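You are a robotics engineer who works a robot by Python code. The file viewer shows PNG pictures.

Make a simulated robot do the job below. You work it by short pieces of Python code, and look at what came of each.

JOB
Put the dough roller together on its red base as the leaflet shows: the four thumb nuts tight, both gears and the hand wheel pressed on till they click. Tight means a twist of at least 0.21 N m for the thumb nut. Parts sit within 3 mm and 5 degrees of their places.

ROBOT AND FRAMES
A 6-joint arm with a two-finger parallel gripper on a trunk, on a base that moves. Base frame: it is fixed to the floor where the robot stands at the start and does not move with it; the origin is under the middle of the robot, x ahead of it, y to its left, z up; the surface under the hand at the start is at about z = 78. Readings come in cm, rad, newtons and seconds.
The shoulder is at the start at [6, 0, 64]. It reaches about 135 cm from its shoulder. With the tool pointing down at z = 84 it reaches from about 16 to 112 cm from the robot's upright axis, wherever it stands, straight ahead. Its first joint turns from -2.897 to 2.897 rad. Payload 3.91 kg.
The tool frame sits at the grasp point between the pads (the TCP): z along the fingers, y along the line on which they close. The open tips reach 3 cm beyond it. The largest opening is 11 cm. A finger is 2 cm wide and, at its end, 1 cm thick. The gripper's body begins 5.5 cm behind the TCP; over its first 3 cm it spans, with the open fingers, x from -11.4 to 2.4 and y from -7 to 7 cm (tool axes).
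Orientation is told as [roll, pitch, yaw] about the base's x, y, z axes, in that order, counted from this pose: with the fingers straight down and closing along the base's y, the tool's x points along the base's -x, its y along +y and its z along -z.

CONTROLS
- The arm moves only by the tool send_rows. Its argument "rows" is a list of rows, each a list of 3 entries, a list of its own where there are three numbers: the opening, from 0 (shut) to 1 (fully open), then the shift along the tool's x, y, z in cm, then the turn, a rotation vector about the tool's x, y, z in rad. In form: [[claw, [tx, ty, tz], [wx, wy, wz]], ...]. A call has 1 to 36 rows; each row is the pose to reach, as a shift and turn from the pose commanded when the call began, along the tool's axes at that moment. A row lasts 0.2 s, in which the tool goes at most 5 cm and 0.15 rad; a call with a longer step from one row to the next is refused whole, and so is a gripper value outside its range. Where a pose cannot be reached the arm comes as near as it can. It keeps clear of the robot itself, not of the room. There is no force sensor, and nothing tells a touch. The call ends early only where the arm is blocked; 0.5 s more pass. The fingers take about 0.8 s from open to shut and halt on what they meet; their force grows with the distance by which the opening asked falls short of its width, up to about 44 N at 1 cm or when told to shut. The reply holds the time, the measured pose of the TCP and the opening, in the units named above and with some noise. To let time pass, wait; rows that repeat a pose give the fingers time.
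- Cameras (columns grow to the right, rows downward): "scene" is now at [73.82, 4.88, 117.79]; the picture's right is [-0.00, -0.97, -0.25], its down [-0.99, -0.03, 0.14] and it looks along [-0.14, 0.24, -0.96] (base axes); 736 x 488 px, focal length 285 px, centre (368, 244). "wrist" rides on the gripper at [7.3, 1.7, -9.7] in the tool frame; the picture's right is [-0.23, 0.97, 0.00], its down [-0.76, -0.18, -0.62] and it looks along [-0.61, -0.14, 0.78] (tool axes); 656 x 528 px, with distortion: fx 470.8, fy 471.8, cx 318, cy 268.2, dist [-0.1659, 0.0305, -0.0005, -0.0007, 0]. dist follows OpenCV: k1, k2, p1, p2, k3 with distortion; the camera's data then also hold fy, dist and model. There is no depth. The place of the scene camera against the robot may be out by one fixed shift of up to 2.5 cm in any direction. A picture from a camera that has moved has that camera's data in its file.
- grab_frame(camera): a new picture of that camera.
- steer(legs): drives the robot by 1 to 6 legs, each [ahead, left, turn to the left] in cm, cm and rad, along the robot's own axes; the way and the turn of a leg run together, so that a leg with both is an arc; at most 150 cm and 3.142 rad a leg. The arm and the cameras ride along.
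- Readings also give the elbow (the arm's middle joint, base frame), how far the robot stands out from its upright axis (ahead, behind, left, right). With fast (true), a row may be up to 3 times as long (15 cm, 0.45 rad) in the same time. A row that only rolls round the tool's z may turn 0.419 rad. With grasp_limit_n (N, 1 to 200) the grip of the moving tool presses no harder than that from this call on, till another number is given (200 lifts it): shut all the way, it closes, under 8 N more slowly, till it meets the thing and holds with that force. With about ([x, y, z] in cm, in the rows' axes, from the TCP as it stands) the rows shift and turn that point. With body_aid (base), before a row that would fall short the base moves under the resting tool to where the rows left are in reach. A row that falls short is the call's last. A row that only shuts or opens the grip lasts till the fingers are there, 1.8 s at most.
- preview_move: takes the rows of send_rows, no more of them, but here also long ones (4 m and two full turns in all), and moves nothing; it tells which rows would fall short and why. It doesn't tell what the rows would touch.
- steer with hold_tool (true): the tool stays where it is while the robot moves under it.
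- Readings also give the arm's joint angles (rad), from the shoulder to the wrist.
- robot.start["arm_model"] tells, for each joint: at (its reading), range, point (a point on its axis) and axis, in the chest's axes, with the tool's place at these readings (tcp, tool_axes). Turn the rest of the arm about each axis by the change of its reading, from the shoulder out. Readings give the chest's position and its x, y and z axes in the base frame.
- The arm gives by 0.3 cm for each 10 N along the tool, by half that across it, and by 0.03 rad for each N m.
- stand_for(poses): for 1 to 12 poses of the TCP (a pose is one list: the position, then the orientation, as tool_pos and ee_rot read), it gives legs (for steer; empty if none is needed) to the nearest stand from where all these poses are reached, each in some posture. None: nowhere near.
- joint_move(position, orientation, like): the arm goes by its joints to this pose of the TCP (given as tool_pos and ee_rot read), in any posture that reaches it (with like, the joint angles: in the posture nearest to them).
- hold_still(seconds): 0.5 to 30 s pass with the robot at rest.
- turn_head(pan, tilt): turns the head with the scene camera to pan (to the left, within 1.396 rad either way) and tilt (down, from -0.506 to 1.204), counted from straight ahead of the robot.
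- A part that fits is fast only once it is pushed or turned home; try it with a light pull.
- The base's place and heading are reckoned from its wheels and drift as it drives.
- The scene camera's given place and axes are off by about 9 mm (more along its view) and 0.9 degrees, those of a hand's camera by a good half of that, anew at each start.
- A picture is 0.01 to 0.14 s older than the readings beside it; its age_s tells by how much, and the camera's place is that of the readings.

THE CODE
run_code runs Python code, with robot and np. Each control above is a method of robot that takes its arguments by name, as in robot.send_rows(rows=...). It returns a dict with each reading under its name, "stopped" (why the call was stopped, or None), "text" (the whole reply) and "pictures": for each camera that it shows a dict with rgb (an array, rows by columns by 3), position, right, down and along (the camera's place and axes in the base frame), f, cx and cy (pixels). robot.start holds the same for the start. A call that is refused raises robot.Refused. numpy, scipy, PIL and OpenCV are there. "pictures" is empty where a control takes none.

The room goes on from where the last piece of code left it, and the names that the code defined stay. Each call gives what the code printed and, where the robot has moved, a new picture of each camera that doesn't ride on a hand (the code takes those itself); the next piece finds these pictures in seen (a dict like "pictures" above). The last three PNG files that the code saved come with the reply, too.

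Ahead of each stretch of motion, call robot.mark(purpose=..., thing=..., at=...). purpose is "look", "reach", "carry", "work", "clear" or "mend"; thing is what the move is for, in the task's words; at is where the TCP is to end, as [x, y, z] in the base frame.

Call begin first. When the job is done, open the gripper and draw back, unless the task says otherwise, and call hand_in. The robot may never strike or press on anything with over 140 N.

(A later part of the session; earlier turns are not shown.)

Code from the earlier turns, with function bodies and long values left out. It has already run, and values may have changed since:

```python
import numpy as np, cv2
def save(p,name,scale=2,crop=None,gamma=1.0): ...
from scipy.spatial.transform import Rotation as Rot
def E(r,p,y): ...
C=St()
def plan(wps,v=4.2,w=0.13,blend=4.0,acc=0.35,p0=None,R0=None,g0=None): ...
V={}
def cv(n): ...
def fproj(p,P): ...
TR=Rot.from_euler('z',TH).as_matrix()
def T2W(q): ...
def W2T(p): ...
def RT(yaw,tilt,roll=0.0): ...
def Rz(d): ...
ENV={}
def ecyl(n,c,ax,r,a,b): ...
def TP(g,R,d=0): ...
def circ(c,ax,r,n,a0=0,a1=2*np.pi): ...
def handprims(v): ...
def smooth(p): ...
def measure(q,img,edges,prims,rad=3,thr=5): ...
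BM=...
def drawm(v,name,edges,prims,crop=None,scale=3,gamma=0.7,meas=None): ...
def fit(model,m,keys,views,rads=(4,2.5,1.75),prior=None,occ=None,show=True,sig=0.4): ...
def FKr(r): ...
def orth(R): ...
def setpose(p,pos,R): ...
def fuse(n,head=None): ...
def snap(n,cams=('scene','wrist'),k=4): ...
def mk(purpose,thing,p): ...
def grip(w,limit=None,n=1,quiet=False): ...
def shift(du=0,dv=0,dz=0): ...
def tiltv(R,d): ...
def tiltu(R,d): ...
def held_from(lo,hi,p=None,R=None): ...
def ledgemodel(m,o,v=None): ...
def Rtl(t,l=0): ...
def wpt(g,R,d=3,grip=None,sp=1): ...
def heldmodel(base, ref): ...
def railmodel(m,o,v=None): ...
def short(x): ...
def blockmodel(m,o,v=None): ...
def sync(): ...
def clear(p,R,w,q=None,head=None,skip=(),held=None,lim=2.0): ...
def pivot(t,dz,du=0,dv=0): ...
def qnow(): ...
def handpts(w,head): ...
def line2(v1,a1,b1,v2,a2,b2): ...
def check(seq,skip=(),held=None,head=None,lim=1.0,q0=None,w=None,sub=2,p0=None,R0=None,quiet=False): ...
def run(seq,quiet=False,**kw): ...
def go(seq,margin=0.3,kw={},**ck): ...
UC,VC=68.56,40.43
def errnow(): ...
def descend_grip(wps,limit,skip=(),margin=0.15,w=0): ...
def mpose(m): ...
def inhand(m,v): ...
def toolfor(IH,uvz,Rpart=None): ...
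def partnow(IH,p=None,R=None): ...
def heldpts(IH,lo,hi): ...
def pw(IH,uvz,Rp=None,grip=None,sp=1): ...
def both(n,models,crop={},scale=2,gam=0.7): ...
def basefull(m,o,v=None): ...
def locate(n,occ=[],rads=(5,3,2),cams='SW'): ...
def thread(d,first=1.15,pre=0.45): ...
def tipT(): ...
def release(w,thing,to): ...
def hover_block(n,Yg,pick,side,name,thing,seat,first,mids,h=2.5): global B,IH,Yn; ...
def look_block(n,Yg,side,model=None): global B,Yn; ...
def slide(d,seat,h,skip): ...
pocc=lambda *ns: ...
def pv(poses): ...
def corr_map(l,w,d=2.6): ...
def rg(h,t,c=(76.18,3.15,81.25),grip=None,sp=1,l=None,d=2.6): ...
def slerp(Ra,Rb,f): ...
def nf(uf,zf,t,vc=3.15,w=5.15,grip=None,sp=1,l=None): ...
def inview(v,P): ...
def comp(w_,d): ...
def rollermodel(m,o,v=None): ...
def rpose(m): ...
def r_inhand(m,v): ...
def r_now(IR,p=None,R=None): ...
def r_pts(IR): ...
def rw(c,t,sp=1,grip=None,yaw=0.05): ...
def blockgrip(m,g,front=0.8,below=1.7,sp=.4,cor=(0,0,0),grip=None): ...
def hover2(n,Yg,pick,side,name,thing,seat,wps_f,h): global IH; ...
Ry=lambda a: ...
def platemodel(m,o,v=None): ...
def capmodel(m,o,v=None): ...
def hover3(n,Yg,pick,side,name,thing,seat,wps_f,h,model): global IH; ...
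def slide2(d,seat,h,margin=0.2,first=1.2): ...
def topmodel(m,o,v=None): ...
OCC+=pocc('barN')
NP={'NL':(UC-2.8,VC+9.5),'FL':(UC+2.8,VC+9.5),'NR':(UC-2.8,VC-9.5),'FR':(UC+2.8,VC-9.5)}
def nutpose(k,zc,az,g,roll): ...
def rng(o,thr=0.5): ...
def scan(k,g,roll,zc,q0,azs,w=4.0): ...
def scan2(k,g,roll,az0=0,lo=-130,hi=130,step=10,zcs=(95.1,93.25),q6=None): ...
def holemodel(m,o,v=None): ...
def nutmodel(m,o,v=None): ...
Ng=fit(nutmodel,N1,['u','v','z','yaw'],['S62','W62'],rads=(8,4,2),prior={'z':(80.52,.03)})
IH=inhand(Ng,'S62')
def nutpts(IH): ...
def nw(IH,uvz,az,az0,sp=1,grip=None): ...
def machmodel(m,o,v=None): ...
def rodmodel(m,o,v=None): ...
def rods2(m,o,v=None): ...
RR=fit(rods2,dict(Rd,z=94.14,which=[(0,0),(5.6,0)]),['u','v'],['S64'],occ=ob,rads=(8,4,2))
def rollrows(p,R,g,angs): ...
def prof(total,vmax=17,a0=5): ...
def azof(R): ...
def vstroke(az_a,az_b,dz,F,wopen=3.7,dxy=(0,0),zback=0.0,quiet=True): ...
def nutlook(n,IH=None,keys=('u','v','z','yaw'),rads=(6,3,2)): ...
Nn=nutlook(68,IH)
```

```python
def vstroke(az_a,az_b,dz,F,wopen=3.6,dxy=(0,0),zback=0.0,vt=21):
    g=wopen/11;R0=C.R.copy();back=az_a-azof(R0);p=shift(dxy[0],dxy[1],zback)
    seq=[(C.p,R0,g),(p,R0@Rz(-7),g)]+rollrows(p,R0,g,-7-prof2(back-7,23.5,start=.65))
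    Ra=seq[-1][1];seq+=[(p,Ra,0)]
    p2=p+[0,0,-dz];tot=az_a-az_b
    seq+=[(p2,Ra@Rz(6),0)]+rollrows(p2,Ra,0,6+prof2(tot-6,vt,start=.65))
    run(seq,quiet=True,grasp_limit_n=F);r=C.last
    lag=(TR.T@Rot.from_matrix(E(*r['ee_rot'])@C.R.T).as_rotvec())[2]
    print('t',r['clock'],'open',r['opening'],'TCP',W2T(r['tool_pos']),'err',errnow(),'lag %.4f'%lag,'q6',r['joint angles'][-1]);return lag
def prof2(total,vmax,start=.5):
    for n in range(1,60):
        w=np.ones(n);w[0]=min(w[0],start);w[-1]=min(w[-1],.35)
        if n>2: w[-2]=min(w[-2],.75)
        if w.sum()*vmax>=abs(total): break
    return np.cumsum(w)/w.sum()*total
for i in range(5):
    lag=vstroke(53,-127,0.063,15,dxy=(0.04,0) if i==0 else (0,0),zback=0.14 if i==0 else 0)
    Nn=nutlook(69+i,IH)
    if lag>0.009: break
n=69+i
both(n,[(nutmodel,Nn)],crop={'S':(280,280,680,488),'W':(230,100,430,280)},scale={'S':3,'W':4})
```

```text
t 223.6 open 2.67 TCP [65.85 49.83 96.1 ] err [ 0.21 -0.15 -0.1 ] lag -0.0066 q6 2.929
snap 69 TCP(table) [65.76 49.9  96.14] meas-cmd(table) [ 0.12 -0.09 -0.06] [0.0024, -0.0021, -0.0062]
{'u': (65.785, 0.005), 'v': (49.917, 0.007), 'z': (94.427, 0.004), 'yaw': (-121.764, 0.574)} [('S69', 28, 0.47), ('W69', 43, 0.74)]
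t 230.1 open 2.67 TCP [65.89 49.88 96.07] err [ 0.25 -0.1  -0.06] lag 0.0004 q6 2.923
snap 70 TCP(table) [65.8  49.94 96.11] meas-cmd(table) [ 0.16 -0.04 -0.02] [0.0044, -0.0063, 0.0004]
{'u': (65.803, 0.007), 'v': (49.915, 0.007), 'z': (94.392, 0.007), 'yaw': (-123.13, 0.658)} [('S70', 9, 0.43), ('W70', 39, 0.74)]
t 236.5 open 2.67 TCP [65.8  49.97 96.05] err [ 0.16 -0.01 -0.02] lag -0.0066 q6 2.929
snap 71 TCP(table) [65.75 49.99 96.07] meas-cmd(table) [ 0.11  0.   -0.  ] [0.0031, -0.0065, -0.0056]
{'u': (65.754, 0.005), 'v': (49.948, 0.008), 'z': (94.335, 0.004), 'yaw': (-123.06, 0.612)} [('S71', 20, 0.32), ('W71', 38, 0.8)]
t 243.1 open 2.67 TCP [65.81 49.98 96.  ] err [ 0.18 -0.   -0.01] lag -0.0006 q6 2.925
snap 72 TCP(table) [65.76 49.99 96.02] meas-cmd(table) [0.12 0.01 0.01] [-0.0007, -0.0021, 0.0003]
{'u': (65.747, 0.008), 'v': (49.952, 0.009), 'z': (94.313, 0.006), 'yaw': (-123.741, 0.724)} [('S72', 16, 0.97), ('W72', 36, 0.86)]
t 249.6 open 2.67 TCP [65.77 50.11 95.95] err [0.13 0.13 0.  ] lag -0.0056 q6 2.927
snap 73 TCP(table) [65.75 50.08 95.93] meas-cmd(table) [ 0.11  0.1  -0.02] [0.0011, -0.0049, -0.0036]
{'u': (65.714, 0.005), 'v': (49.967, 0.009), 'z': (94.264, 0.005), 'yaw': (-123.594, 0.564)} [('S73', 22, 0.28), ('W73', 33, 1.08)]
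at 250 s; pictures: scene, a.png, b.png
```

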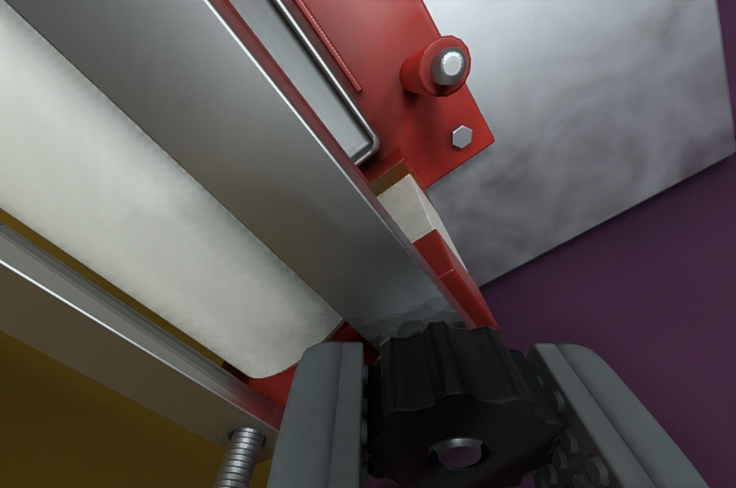

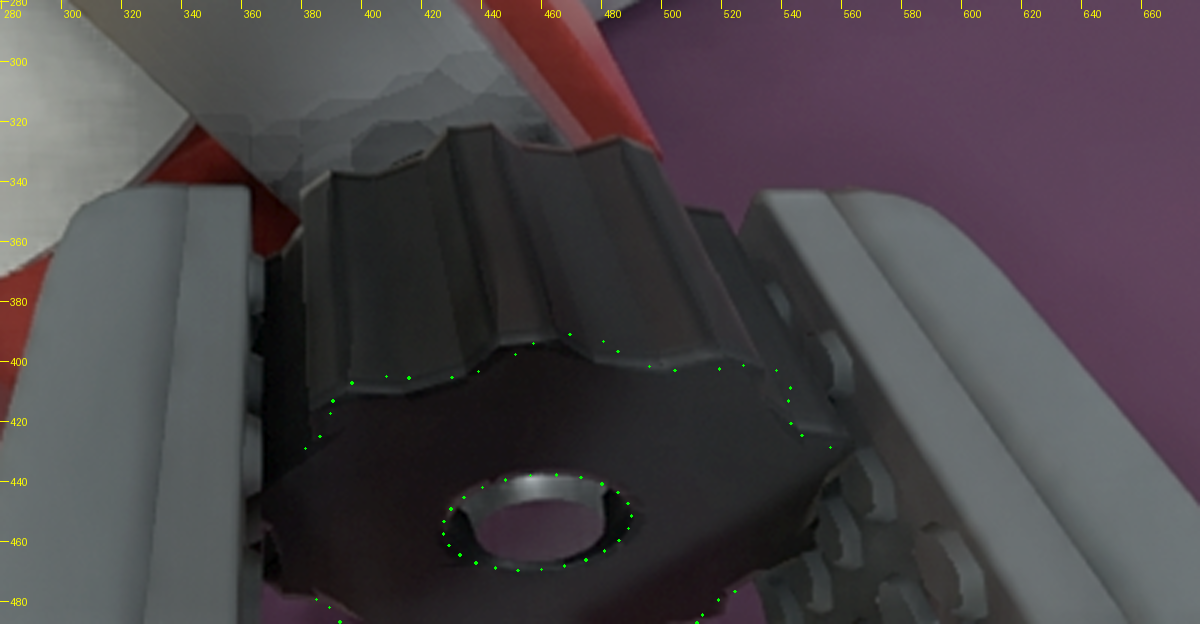

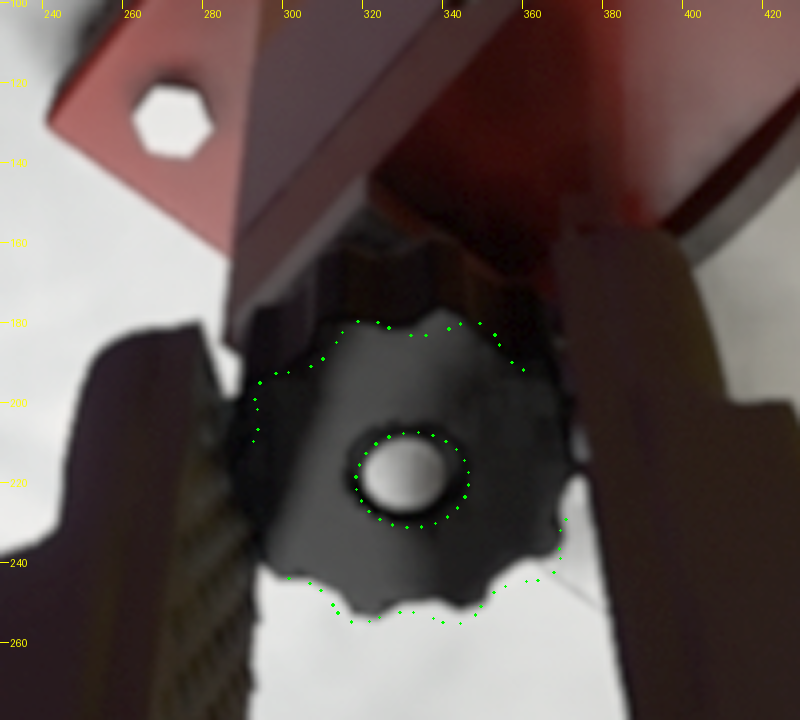

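```python
def nutfit(n,u,v,z,yaw,show=True,cams='SW'):
    best=None;views=[c+str(n) for c in cams]
    for ph in (0,9,18,27):
        m=fit(nutmodel,dict(Ng,u=u,v=v,z=z,yaw=yaw+ph,pit=0,rol=0),['u','v','z','yaw'],views,rads=(4,2),show=False)
        sc=0
        for vv in views:
            q=cv(vv);e,pr=nutmodel(m,0);M=measure(q,smooth(V[vv]['p']),e,pr+handprims(vv),1.5)
            if len(M[0]):
                P=np.concatenate([a[0] for a in e])[M[0]];r=((fproj(q,P)-M[1])*M[2]).sum(1);sc+=np.exp(-r**2/2).sum()
        if best is None or sc>best[0]: best=(sc,m)
    m=best[1]
    if show: print('nut',n,{k:round(float(m[k]),3) for k in('u','v','z','yaw')},'score',round(best[0]))
    return m
def toponly(m,o,v=None): return [circ(T2W((m['u'],m['v'],m['z'])),[0,0,1],m['rt'],20)],[]
for n in range(67,74):
    m=nutfit(n,65.76,49.97,94.6-0.063*(n-67),-123)
    r=fit(toponly,dict(u=m['u'],v=m['v'],z=94.14,rt=.28),['z'],['W%d'%n],rads=(3,1.5),show=False)
    print('   rod z',round(r['z'],3),'diff',round(m['z']-r['z'],3))
both(73,[(nutmodel,m),(toponly,r)],crop={'S':(280,280,680,488),'W':(230,100,430,280)},scale={'S':3,'W':4})
```

```text
nut 67 {'u': 65.745, 'v': 50.012, 'z': 94.598, 'yaw': -123.142} score 73
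   rod z 94.313 diff 0.286
nut 68 {'u': 65.751, 'v': 50.014, 'z': 94.534, 'yaw': -121.041} score 76
   rod z 94.298 diff 0.235
nut 69 {'u': 65.773, 'v': 49.964, 'z': 94.421, 'yaw': -116.252} score 58
   rod z 94.238 diff 0.184
nut 70 {'u': 65.777, 'v': 49.957, 'z': 94.359, 'yaw': -115.772} score 61
   rod z 94.238 diff 0.122
nut 71 {'u': 65.767, 'v': 49.993, 'z': 94.314, 'yaw': -117.029} score 63
   rod z 94.261 diff 0.053
nut 72 {'u': 65.77, 'v': 50.005, 'z': 94.247, 'yaw': -116.679} score 70
   rod z 94.281 diff -0.035
nut 73 {'u': 65.736, 'v': 50.038, 'z': 94.229, 'yaw': -115.958} score 61
   rod z 94.211 diff 0.018
at 250 s; pictures: a.png, b.png
```

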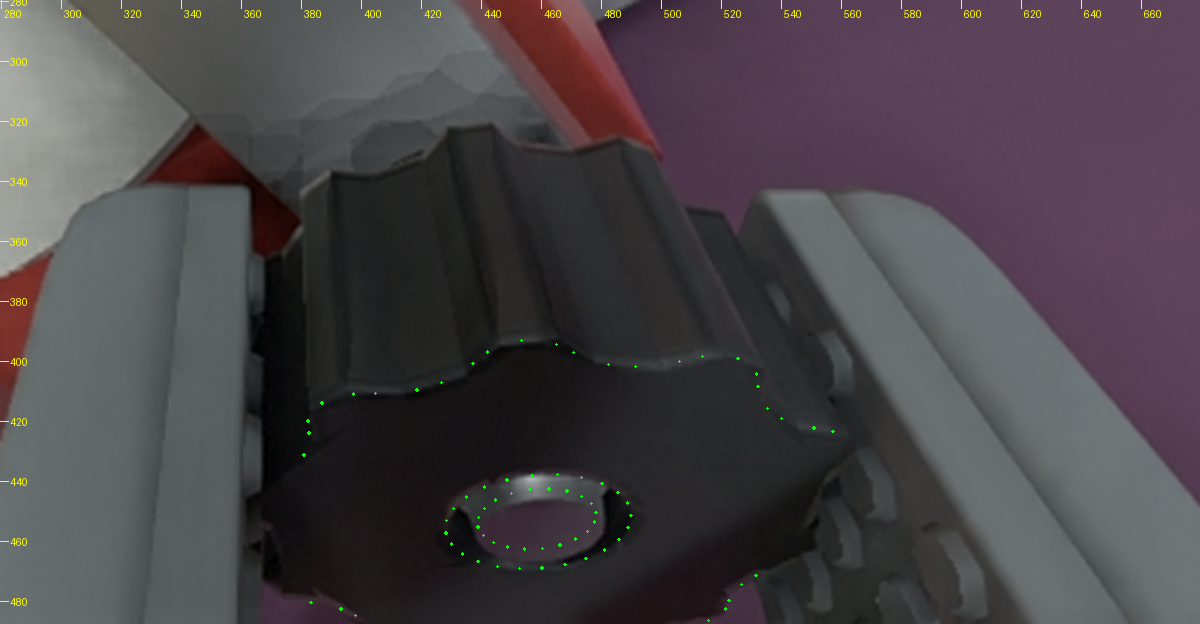

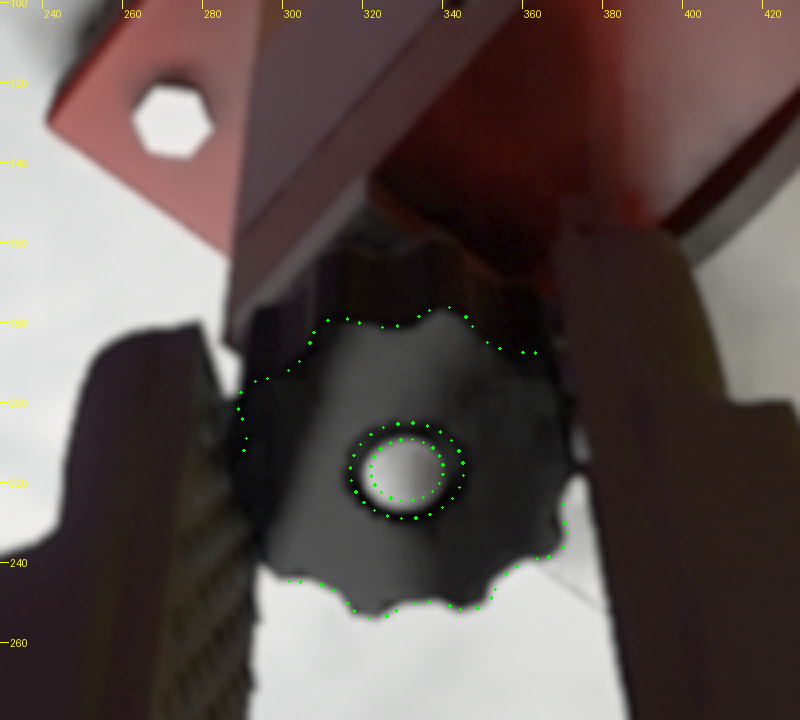

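```python
def prof2(total,vmax,start=.5):
    for n in range(1,60):
        w=np.ones(n);w[0]=min(w[0],start);w[-1]=min(w[-1],.2)
        if n>2: w[-2]=min(w[-2],.6)
        if w.sum()*vmax>=abs(total): break
    return np.cumsum(w)/w.sum()*total
for i in range(2):
    lag=vstroke(53,-127,0.063,15,dxy=(0.04,0) if i==0 else (0,0))
    snap(74+i);m=nutfit(74+i,65.76,49.97,94.17-0.063*i,-123)
    if lag>0.009 or abs(C.last['opening']-2.67)>0.03: break
n=74+i
both(n,[(nutmodel,m)],crop={'S':(280,280,680,488),'W':(230,100,430,280)},scale={'S':3,'W':4})
```

```text
t 256.0 open 2.67 TCP [65.84 49.99 95.78] err [ 0.16  0.01 -0.1 ] lag 0.0034 q6 2.922
snap 74 TCP(table) [65.76 49.98 95.82] meas-cmd(table) [ 0.08  0.   -0.07] [0.0007, -0.005, 0.0034]
nut 74 {'u': 65.792, 'v': 50.021, 'z': 94.102, 'yaw': -116.245} score 67
t 262.4 open 2.67 TCP [65.87 50.03 95.76] err [ 0.19  0.05 -0.06] lag -0.0006 q6 2.925
snap 75 TCP(table) [65.79 50.03 95.8 ] meas-cmd(table) [ 0.11  0.05 -0.02] [0.0027, -0.006, -0.001]
nut 75 {'u': 65.792, 'v': 50.027, 'z': 94.04, 'yaw': -116.117} score 68
at 262 s; pictures: scene, a.png, b.png
```

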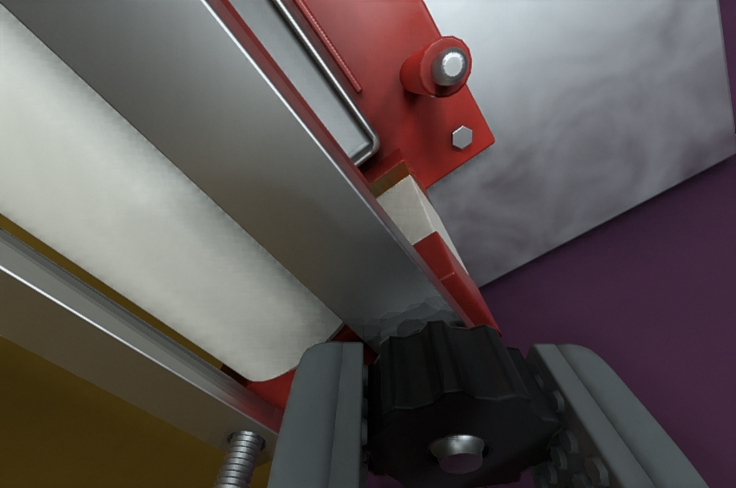

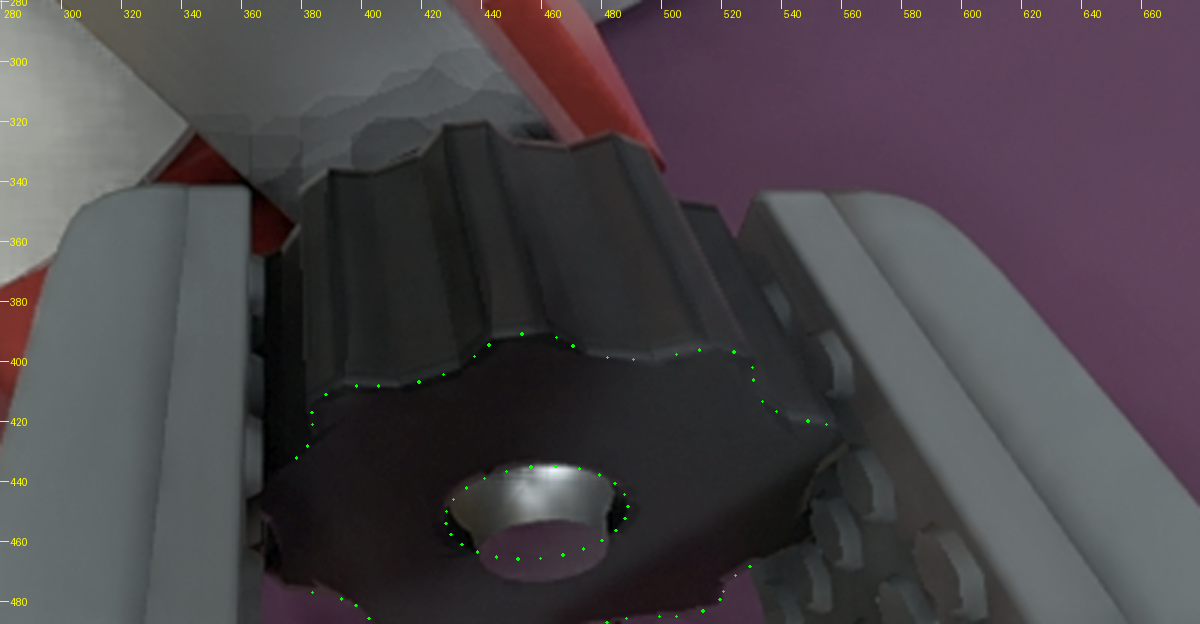

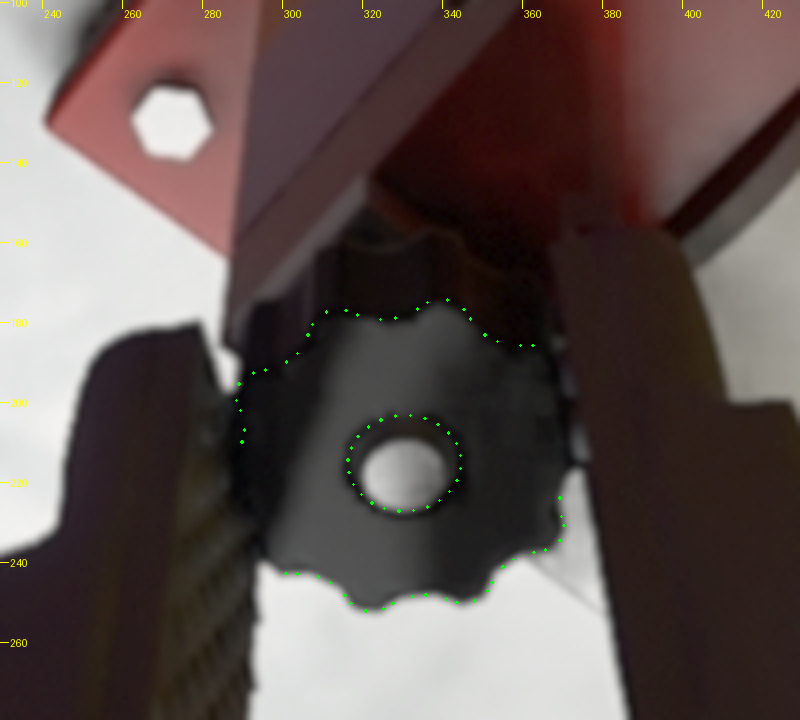

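```python
def vreturn(az_a,F,wopen=3.6,dxy=(0,0),zback=0.0):
    g=wopen/11;R0=C.R.copy();back=az_a-azof(R0);p=shift(dxy[0],dxy[1],zback)
    seq=[(C.p,R0,g),(p,R0@Rz(-7),g)]+rollrows(p,R0,g,-7-prof2(back-7,23.5,start=.65))
    return seq+[(p,seq[-1][1],0)]
SN=[76]
def feel(guess_z,show=True):
    n=SN[0];SN[0]+=1
    import io,contextlib
    with contextlib.redirect_stdout(io.StringIO()):
        snap(n)
    lag=(TR.T@Rot.from_matrix(C.mR@C.R.T).as_rotvec())[2];t=W2T(C.mp)
    u,v=NP[KK];m=nutfit(n,u,v+0.04,guess_z,0,show=False)
    az=azof2(C.mR)
    print('n',n,'t',C.last['clock'],'az %.1f'%az,'open',C.last['opening'],'lag %.4f'%lag,'err',W2T(C.mp-C.p),'nut (%.2f %.2f %.3f) phase in hand %.1f'%(m['u'],m['v'],m['z'],(m['yaw']-az)%36))
    return lag,m
def azof2(R):
    y=(TR.T@R)[:,1];return np.degrees(np.arctan2(y[1],y[0]))-90
KK='NL'
seq=vreturn(53,15,dxy=(0.05,0.03));Ra=seq[-1][1];p=seq[-1][0]
run(seq+rollrows(p,Ra,0,prof2(60,15)),quiet=True,grasp_limit_n=15)
lag,m=feel(94.02)
for i in range(2):
    if lag>0.009 or abs(C.last['opening']-2.67)>0.03: break
    run(rollrows(C.p,C.R,0,prof2(60,15)),quiet=True);lag,m=feel(94.0)
```

```text
n 76 t 268.0 az -7.0 open 2.69 lag 0.0003 err [ 0.01 -0.11  0.  ] nut (65.66 49.90 94.073) phase in hand 8.1
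n 77 t 269.7 az -66.6 open 2.75 lag 0.0071 err [-0.05 -0.09  0.  ] nut (65.66 49.94 94.089) phase in hand 30.1
at 270 s; pictures: scene
```

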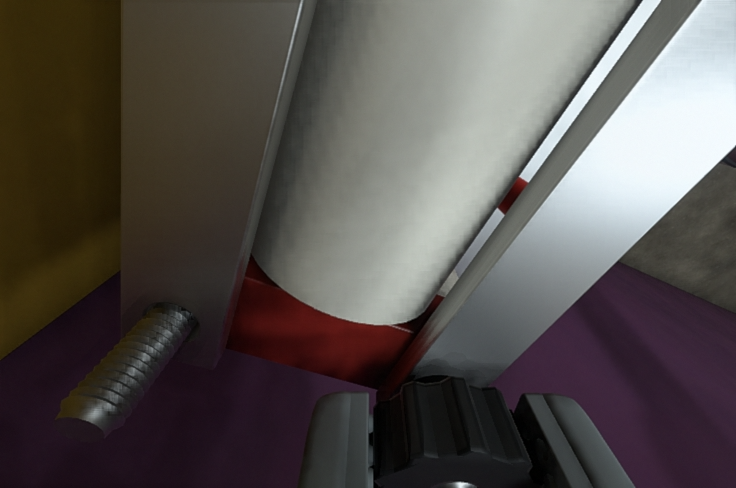

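```python
run([(C.p,C.R,0),(C.p,C.R@Rz(1.5),0),(C.p,C.R@Rz(3),0)],quiet=True,grasp_limit_n=32)
lag,m=feel(94.05);print(C.last['joint angles'],m['yaw'])
if lag<0.016:
    run([(C.p,C.R@Rz(2),0),(C.p,C.R@Rz(4),0)],quiet=True)
    lag,m=feel(94.05);print(C.last['joint angles'],m['yaw'])
both(SN[0]-1,[(nutmodel,m)],crop={'S':(280,280,680,488),'W':(230,100,430,280)},scale={'S':3,'W':4})
```

```text
n 78 t 270.7 az -69.3 open 2.73 lag 0.0115 err [-0.04 -0.04  0.05] nut (65.69 49.96 94.116) phase in hand 32.7
[-0.871, 0.326, 0.0, 1.365, 0.003, 1.45, 1.916] -0.6862137004780897
n 79 t 271.6 az -73.6 open 2.7 lag 0.0064 err [-0.03 -0.07  0.05] nut (65.69 49.97 94.117) phase in hand 0.9
[-0.871, 0.326, 0.0, 1.365, 0.003, 1.452, 1.99] -0.7113186845539127
at 272 s; pictures: scene, a.png, b.png
```

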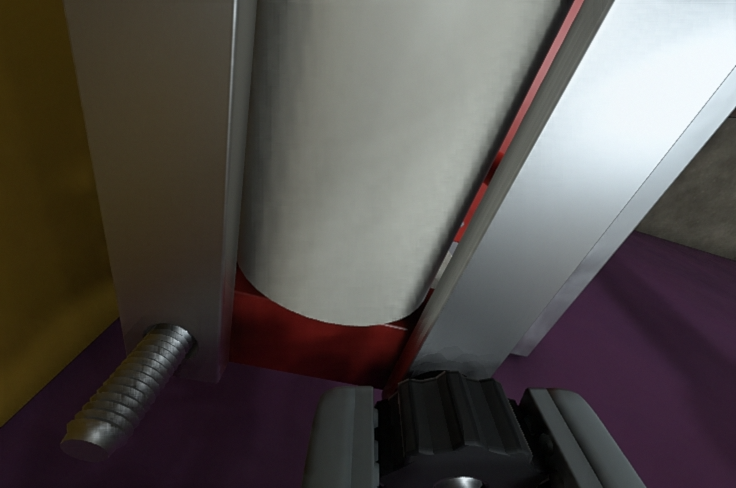

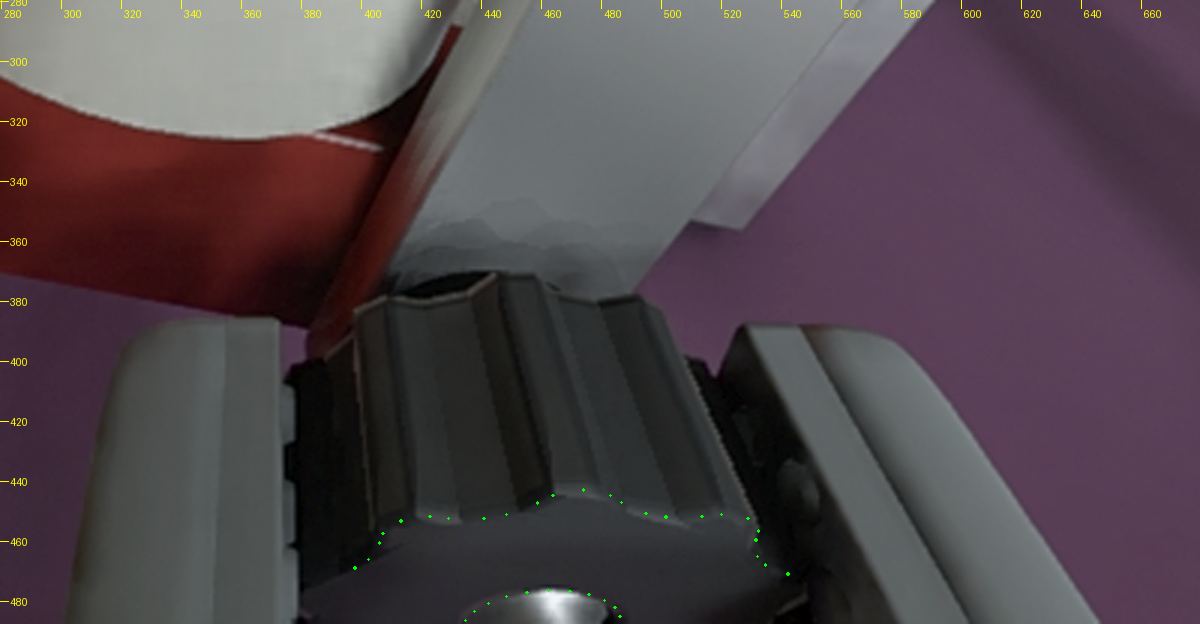

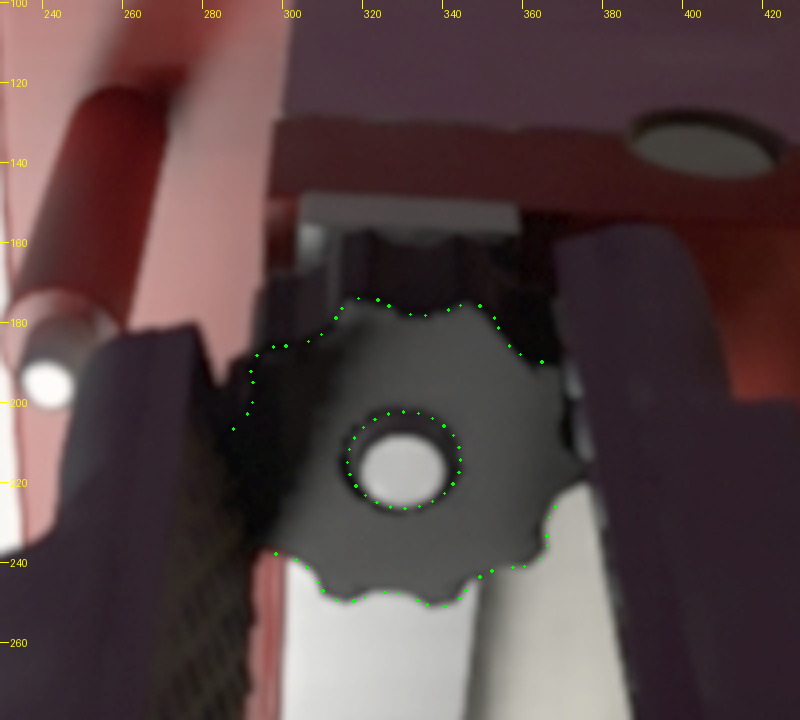

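```python
run(rollrows(C.p,C.R,0,[3,7,10.5,12.5]),quiet=True)
lag,m=feel(94.1);print(C.last['joint angles'],m['yaw'])
if lag<0.016:
    run([(C.p,C.R@Rz(1.5),0),(C.p,C.R@Rz(3),0)],quiet=True)
    lag,m=feel(94.1);print(C.last['joint angles'],m['yaw'])
```

```text
n 80 t 272.9 az -85.9 open 2.61 lag 0.0111 err [-0.03 -0.05  0.04] nut (65.69 49.99 94.118) phase in hand 12.6
[-0.871, 0.326, 0.0, 1.365, 0.002, 1.449, 2.206] -1.2183058617783076
n 81 t 273.8 az -88.7 open 2.61 lag 0.0132 err [-0.04 -0.05  0.04] nut (65.73 49.98 94.109) phase in hand 9.9
[-0.871, 0.326, 0.0, 1.365, 0.002, 1.449, 2.257] 29.12095667509482
at 274 s; pictures: scene
```

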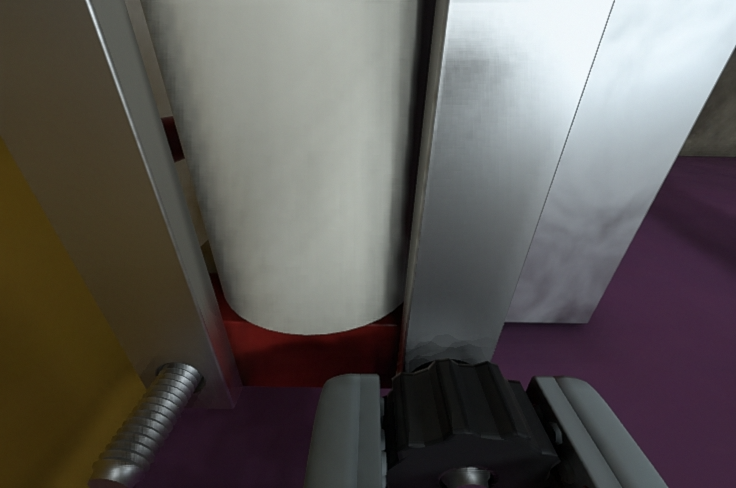

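```python
run(rollrows(C.p,C.R,0,[2,4,5]),quiet=True)
lag,m=feel(94.1);print(C.last['joint angles'],m['yaw'])
print((TR.T@Rot.from_matrix(E(*C.last['ee_rot'])@C.R.T).as_rotvec()).tolist())
ims=[V['W%d'%n]['p']['rgb'][160:270,275:390] for n in (75,79,80,81,82)];save(np.hstack(ims),'a.png',3,gamma=.5)
```

```text
n 82 t 274.7 az -93.6 open 2.61 lag 0.0152 err [-0.03 -0.04  0.04] nut (65.71 49.98 94.124) phase in hand 12.4
[-0.871, 0.326, 0.0, 1.365, 0.002, 1.452, 2.34] 26.721500832854378
[-0.0003933782097853331, 0.0011151778614920478, 0.015149840480587668]
at 275 s; pictures: scene, a.png
```

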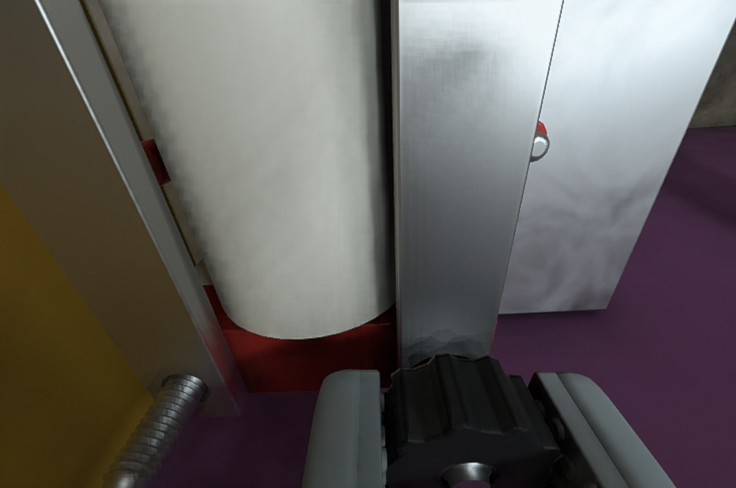

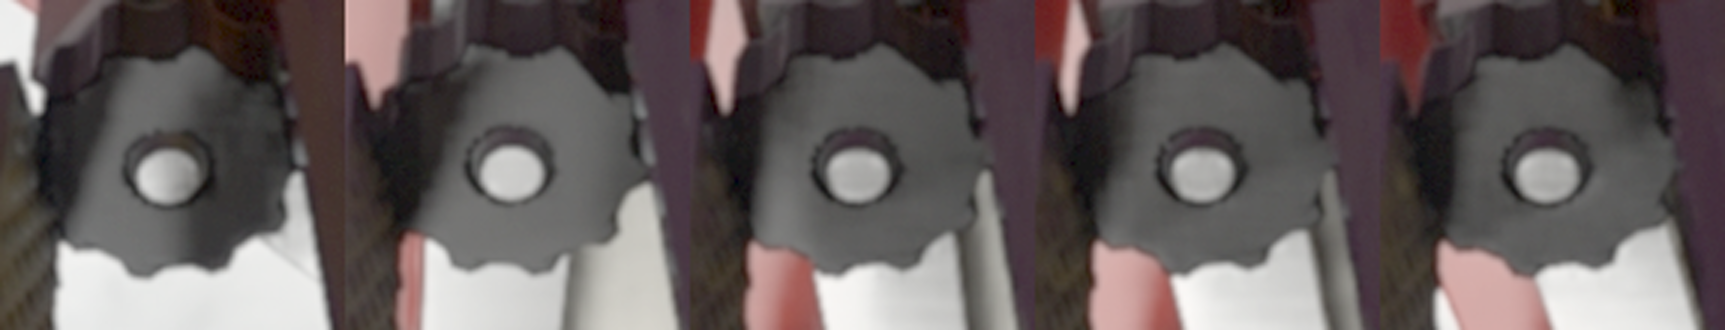

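```python
ecyl('nutNL',NP['NL'],2,1.46,92.3,94.1)
OCC.append(('c',T2W((*NP['NL'],92.3)),T2W((*NP['NL'],94.15)),1.5))
for nm,(u,v) in (('n2',(51.38,-20.62)),('n3',(52.01,-27.39)),('n4',(51.38,-31.03))):
    print(nm,[(vv,r[0]) for vv in V for r in [inview(vv,[T2W((u,v,80.5))])] if r[0] and r[0][2]<45])
def nutfitv(views,u,v,z,keys=('u','v','yaw'),rads=(5,3,2),occ=None):
    best=None
    for ph in (0,9,18,27):
        m=fit(nutmodel,dict(Ng,u=u,v=v,z=z,yaw=ph,pit=0,rol=0),list(keys),views,rads=rads,show=False,occ=occ)
        sc=0
        for vv in views:
            q=cv(vv);e,pr=nutmodel(m,0);M=measure(q,smooth(V[vv]['p']),e,pr+handprims(vv),1.5)
            if len(M[0]):
                P=np.concatenate([a[0] for a in e])[M[0]];r=((fproj(q,P)-M[1])*M[2]).sum(1);sc+=np.exp(-r**2/2).sum()
        if best is None or sc>best[0]: best=(sc,m)
    m=best[1];print('nut',{k:round(float(m[k]),3) for k in('u','v','z','yaw')},'score',round(best[0]));return m
N2=nutfitv(['W57','W58'],51.38,-20.62,80.5)
drawm('W58','a.png',*nutmodel(N2,0),crop=(490,0,640,100),scale=6,gamma=.5)
def nutpose(k,top,az,g,roll):
    R=RT(az,g,roll);s=np.sin(np.radians(g));a=np.radians(az);uv=NP[k] if isinstance(k,str) else k
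    dl=min(0.9,s*1.15)*(1 if g>10 else s*5)
    return TP(np.array([uv[0]+dl*np.cos(a),uv[1]+dl*np.sin(a),top-1.33+s]),R,3),R
for g in (10,13,16,19,22,26):
    print('FL tilt',g,rng(scan2('FL',g,0,lo=-80,hi=150,step=4,zcs=(94.6,94.05))))
```

```text
n2 [('S0', (580, 380, 34.7)), ('S1', (506, 212, 39.2)), ('S2', (622, 399, 39.3)), ('S4', (585, 394, 41.4)), ('W48', (74, 283, 18.1)), ('W57', (575, 30, 11.3)), ('W58', (575, 30, 11.3))]
n3 [('S0', (648, 376, 32.8)), ('S1', (561, 203, 37.7)), ('S2', (674, 398, 39.0)), ('S4', (630, 389, 41.7))]
n4 [('S0', (688, 381, 31.9)), ('S1', (591, 204, 37.4)), ('S2', (705, 406, 38.4)), ('S4', (657, 394, 41.4))]
nut {'u': 51.407, 'v': -20.624, 'z': 80.5, 'yaw': 29.297} score 111
FL tilt 10 [136..44 stop:('head', 'wall')] [-44..-52 stop:('cam', 'lwall')] 
FL tilt 13 [136..36 stop:('head', 'wall')] [0..0 stop:('head', 'wall')] [-36..-48 stop:('cam', 'lwall')] 
FL tilt 16 [132..-44 stop:('cam', 'lwall')] 
FL tilt 19 [124..-40 stop:('cam', 'lwall')] 
FL tilt 22 [92..-36 stop:('cam', 'lwall')] 
FL tilt 26 [72..-36 stop:('cam', 'lwall')]
at 275 s; pictures: a.png
```

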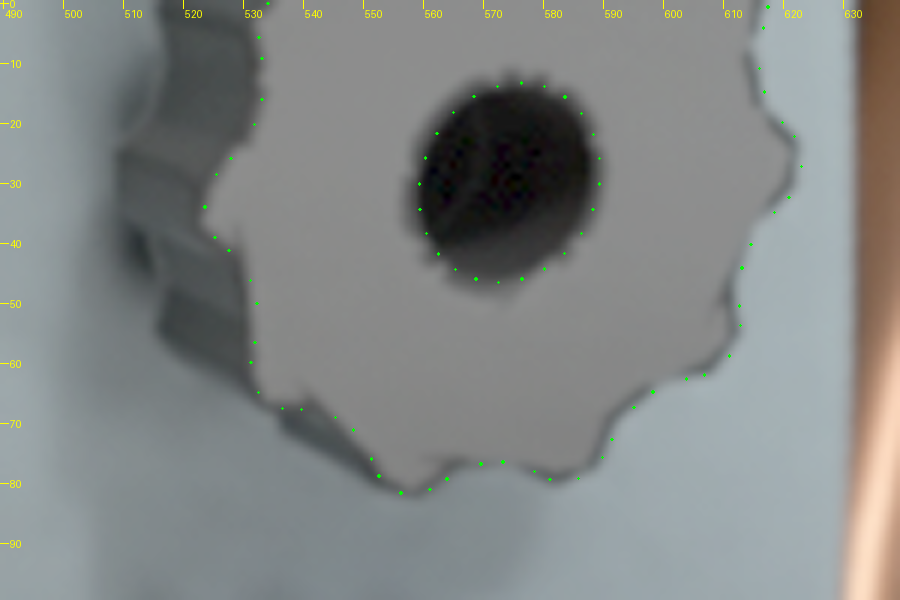

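```python
ecyl('n2',(51.41,-20.62),2,1.46,78.8,80.52);ecyl('n3',(52.01,-27.39),2,1.46,78.8,80.52);ecyl('n4',(51.38,-31.03),2,1.46,78.8,80.52)
t=tipT();Rc=C.R
release(3.8,'thumb nut',C.p+[0,0,4])
G=18;azp=89.8
pp,Rp_=nutpose((51.41-0.1,-20.62+0.05),80.52+0.15,azp,G,0);gp=W2T(pp+3*Rp_[:,2])
wps=[wpt(t+[0,0,3],Rc,sp=.6),wpt(t+[-6,-3,5],RT(-85,0,0)),wpt((53,25,97),RT(-15,0,0)),wpt((51,-5,93),RT(55,10,0)),wpt(gp+[0,0.5,6],Rp_),wpt(gp+[0,-0.2,2.5],Rp_,sp=.6),wpt(gp,Rp_,sp=.3)]
mk('reach','thumb nut',pp)
go(plan(wps,blend=2.5,w=0.14),0.2,lim=1.3)
snap(83);SN[0]=84
print('tips',W2T(C.mp+3*C.mR[:,2]))
Nt=nutfitv(['S83','W83'],51.41,-20.62,80.52)
both(83,[(nutmodel,Nt)],scale=1)
```

```text
t 275.5 TCP [65.72 49.94 95.95] open 3.84 err [-0.01 -0.08  0.13] [-0.003, 0.003, 0.003] q [-0.871, 0.326, 0.0, 1.363, 0.002, 1.454, 2.351] [0.0, -0.4, -0.005]
30 rows; q end [ 0.37 -0.04  0.    2.1   0.28  1.26 -2.21] margins [1.98 1.2  0.47 2.58 0.51 0.65] min|q5| 1.26 max dq 0.24 
  near: ['finger-n2 0.33@28', 'finger-nutNL 0.39@0', 'finger-mat 0.49@29', 'finger-white 0.93@0', 'finger-table 1.24@29', 'finger-barN 1.27@0', 'finger-rodNL 1.27@1']
t 282.7 TCP [ 51.4  -21.15  82.23] open 3.84 err [ 0.09 -0.01 -0.27] [0.002, -0.005, 0.001] q [0.365, -0.049, 0.0, 2.105, 0.29, 1.255, -2.213] [0.0, -0.4, -0.005]
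snap 83 TCP(table) [ 51.39 -21.18  82.27] meas-cmd(table) [ 0.08 -0.04 -0.23] [0.0024, -0.0052, 0.0009]
tips [ 51.4  -20.24  79.42]
nut {'u': 51.416, 'v': -20.579, 'z': 80.52, 'yaw': 29.523} score 78
at 283 s; pictures: scene, a.png, b.png
```

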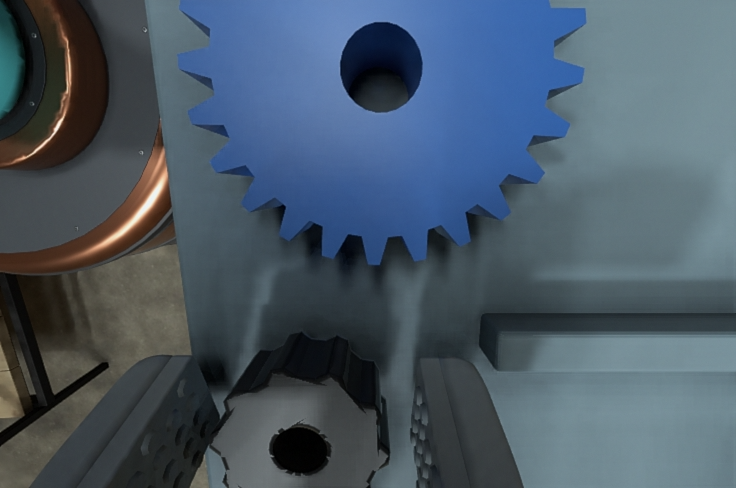

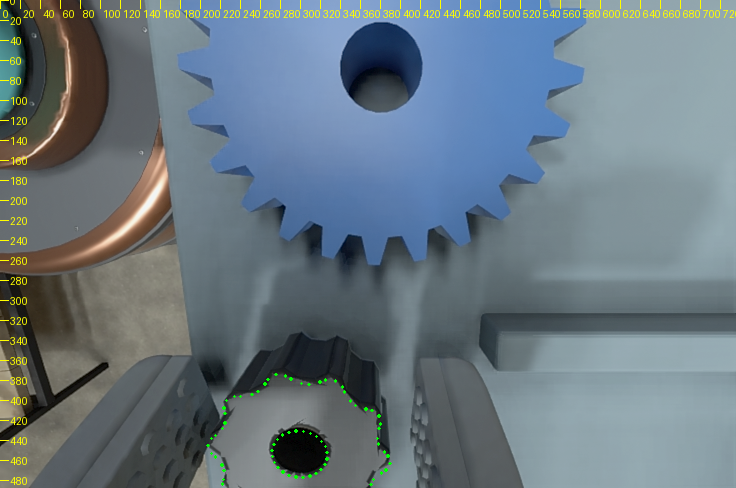

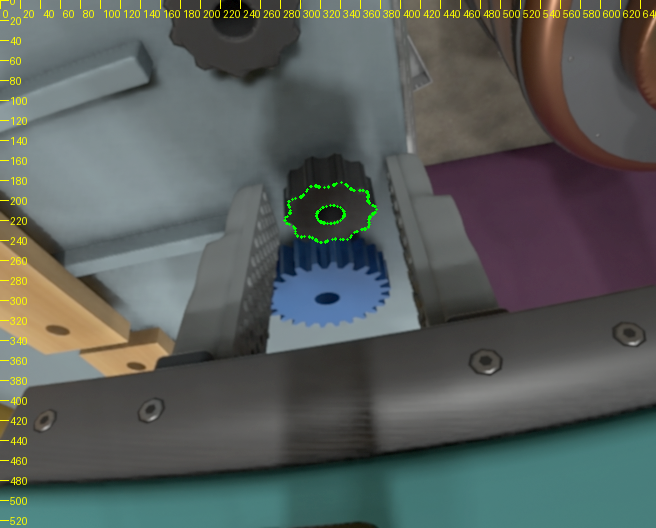

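```python
grip(0,15)
snap(84);SN[0]=85
Ng=nutfitv(['S84','W84'],Nt['u'],Nt['v'],80.52)
IH=inhand(Ng,'S84');print(IH[0],(Ng['yaw']-azp)%36)
ENV.pop('n2');az0=azp-Ng['yaw']
KK=k='FL';u,v=NP[k]
wps=[nw(IH,(51.4,-20.4,85),azp,az0,.7),nw(IH,(54,10,96),azp,az0),nw(IH,(59,44,98.5),azp,az0),nw(IH,(63,v-.3,98.5),95,az0),nw(IH,(u-1,v,98.3),112,az0,.7),nw(IH,(u-0.1,v+0.05,97.0),114,az0,.5)]
mk('carry','thumb nut',nw(IH,(u,v,94.6),114,az0)[0])
go(plan(wps,blend=4),0.4,held=nutpts(IH),w=2.8,lim=1.6,skip=(('held','mat'),))
def look_nut(k,n=None):
    global Nn,RR
    n=SN[0];SN[0]+=1;snap(n)
    Nn=dict(Ng,**partnow(IH));print({a:round(float(b),2) for a,b in partnow(IH).items()})
    Nf=fit(nutmodel,Nn,['u','v','z'],['S%d'%n,'W%d'%n],rads=(3,2))
    ob=[('c',T2W((Nn['u'],Nn['v'],Nn['z']+.1)),T2W((Nn['u'],Nn['v'],Nn['z']-1.3)),1.5),('c',T2W((Nn['u'],Nn['v'],Nn['z'])),T2W((Nn['u'],Nn['v'],Nn['z']-1.75)),1.05)]
    def rodbar(m,o,v=None):
        e,pr=rodmodel(m,o);return e+[circ(T2W((m['u'],m['v'],92.35)),[0,0,1],0.5,16)]*0,pr
    RR=fit(rodbar,dict(u=NP[k][0],v=NP[k][1],z=94.22,r=.385,rt=.29),['u','v'],['S%d'%n,'W%d'%n],occ=ob,rads=(7,4,2))
    B=fit(topmodel,BM,['u','v','yaw'],['S%d'%n,'W%d'%n],occ=OCC+ob,rads=(6,3,2),prior={'yaw':(0.0,0.1)})
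    print('rod by base',np.round((B['u']+NP[k][0]-UC,B['v']+NP[k][1]-VC),3),'rod direct',np.round((RR['u'],RR['v']),3),'nut',np.round((Nf['u'],Nf['v'],Nf['z']),3))
    both(n,[(nutmodel,Nf),(rodmodel,RR)],crop={'S':(150,200,600,488),'W':(230,80,430,280)},scale={'S':3,'W':4})
    Nn=Nf;return B
B=look_nut('FL')
```

```text
t 284.2 TCP [ 51.42 -21.01  82.37] open 2.69 err [ 0.11  0.13 -0.13] [0.005, -0.003, -0.0] q [0.363, -0.049, 0.0, 2.105, 0.291, 1.258, -2.211] [0.0, -0.4, -0.005]
snap 84 TCP(table) [ 51.41 -21.07  82.35] meas-cmd(table) [ 0.1   0.07 -0.16] [0.0043, -0.003, 0.0003]
nut {'u': 51.387, 'v': -20.628, 'z': 80.52, 'yaw': 28.054} score 36
[0.15 0.03 1.87] 10.254402221614711
25 rows; q end [-0.74  0.39  0.    1.25  0.32  1.46 -1.44] margins [2.06 1.27 0.47 2.54 0.55 0.8 ] min|q5| 1.26 max dq 0.1 
  near: ['cam-ledge -0.23@23', 'held-rodFL 0.98@24', 'finger-mat 1.05@0', 'forearm-sheet2 1.45@24', 'held-table 1.46@0', 'finger-blue 1.55@0', 'forearm-sheet1 1.56@24']
Traceback (most recent call last):
  File "code147", line 9, in <module>
    go(plan(wps,blend=4),0.4,held=nutpts(IH),w=2.8,lim=1.6,skip=(('held','mat'),))
    ~~^^^^^^^^^^^^^^^^^^^^^^^^^^^^^^^^^^^^^^^^^^^^^^^^^^^^^^^^^^^^^^^^^^^^^^^^^^^^
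  File "code59", line 26, in go
    if m<margin: raise RuntimeError('clearance %.2f'%m)
                 ^^^^^^^^^^^^^^^^^^^^^^^^^^^^^^^^^^^^^^
RuntimeError: clearance -0.23
at 284 s; pictures: scene
```

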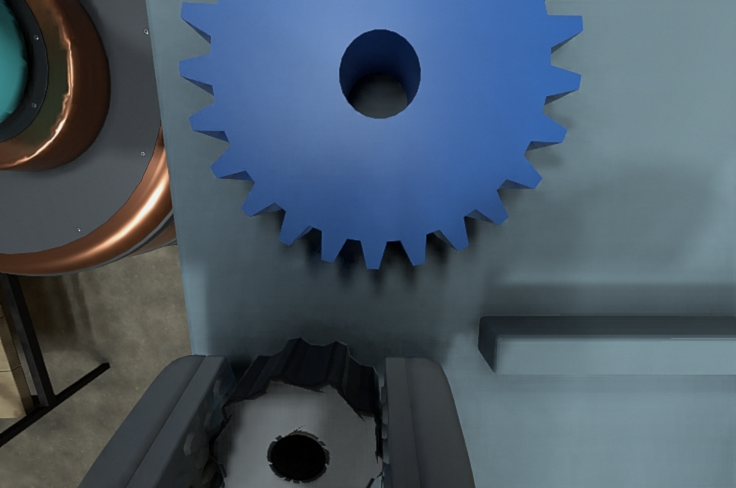

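```python
Ng=nutfitv(['S84','W84'],Nt['u'],Nt['v']+.1,80.58,keys=('u','v','z','yaw'))
IH=inhand(Ng,'S84');print(IH[0],(Ng['yaw']-azp)%36);az0=azp-Ng['yaw']
wps=[nw(IH,(51.4,-20.4,85),azp,az0,.7),nw(IH,(54,10,96),80,az0),nw(IH,(59,44,98.5),65,az0),nw(IH,(63,v-.3,98.5),60,az0),nw(IH,(u-1,v,98.3),60,az0,.7),nw(IH,(u-0.1,v+0.05,96.9),60,az0,.5)]
mk('carry','thumb nut',nw(IH,(u,v,94.6),60,az0)[0])
go(plan(wps,blend=4),0.4,held=nutpts(IH),w=2.8,lim=1.6,skip=(('held','mat'),))
def look_nut(k,n=None):
    global Nn,RR
    n=SN[0];SN[0]+=1;snap(n)
    Nn=dict(Ng,**partnow(IH));print({a:round(float(b),2) for a,b in partnow(IH).items()})
    Nf=fit(nutmodel,Nn,['u','v','z'],['S%d'%n,'W%d'%n],rads=(3,2))
    ob=[('c',T2W((Nn['u'],Nn['v'],Nn['z']+.1)),T2W((Nn['u'],Nn['v'],Nn['z']-1.3)),1.5),('c',T2W((Nn['u'],Nn['v'],Nn['z'])),T2W((Nn['u'],Nn['v'],Nn['z']-1.75)),1.05)]
    RR=fit(rodmodel,dict(u=NP[k][0],v=NP[k][1],z=94.22,r=.385,rt=.29),['u','v'],['S%d'%n,'W%d'%n],occ=ob,rads=(7,4,2))
    B=fit(topmodel,BM,['u','v','yaw'],['S%d'%n,'W%d'%n],occ=OCC+ob,rads=(6,3,2),prior={'yaw':(0.0,0.1)})
    print('rod by base',np.round((B['u']+NP[k][0]-UC,B['v']+NP[k][1]-VC),3),'rod direct',np.round((RR['u'],RR['v']),3),'nut',np.round((Nf['u'],Nf['v'],Nf['z']),3))
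    both(n,[(nutmodel,Nf),(rodmodel,RR)],crop={'S':(150,200,600,488),'W':(230,80,430,280)},scale={'S':3,'W':4})
    Nn=Nf;return B
B=look_nut('FL')
```

```text
nut {'u': 51.399, 'v': -20.539, 'z': 80.631, 'yaw': 28.409} score 62
[0.03 0.01 1.8 ] 10.608721502734646
24 rows; q end [-0.79  0.29  0.    1.38  0.14  1.17 -0.45] margins [2.02 1.26 0.47 2.53 0.67 0.8 ] min|q5| 1.15 max dq 0.11 
  near: ['held-rodFL 0.88@23', 'finger-mat 1.06@0', 'finger-rodFL 1.49@23', 'finger-blue 1.56@0', 'held-table 1.58@0']
t 290.0 TCP [71.16 49.55 98.51] open 2.69 err [ 0.15  0.03 -0.11] [0.002, 0.001, -0.003] q [-0.796, 0.286, 0.0, 1.391, 0.136, 1.168, -0.45] [0.0, -0.4, -0.005]
snap 85 TCP(table) [71.13 49.54 98.53] meas-cmd(table) [ 0.13  0.02 -0.08] [0.0023, -0.0011, -0.0028]
{'u': 71.39, 'v': 50.0, 'z': 96.82, 'yaw': -1.55, 'pit': -0.06, 'rol': 0.13}
{'u': (71.4, 0.005), 'v': (49.986, 0.005), 'z': (96.794, 0.005)} [('S85', 30, 0.67), ('W85', 55, 0.41)]
{'u': (71.241, 0.017), 'v': (49.815, 0.019)} [('S85', 14, 0.37), ('W85', 7, 0.72)]
{'u': (68.561, 0.008), 'v': (40.414, 0.012), 'yaw': (-0.004, 0.049)} [('S85', 78, 0.68), ('W85', 16, 0.59)]
rod by base [71.36 49.91] rod direct [71.24 49.81] nut [71.4  49.99 96.79]
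at 290 s; pictures: scene, a.png, b.png
```

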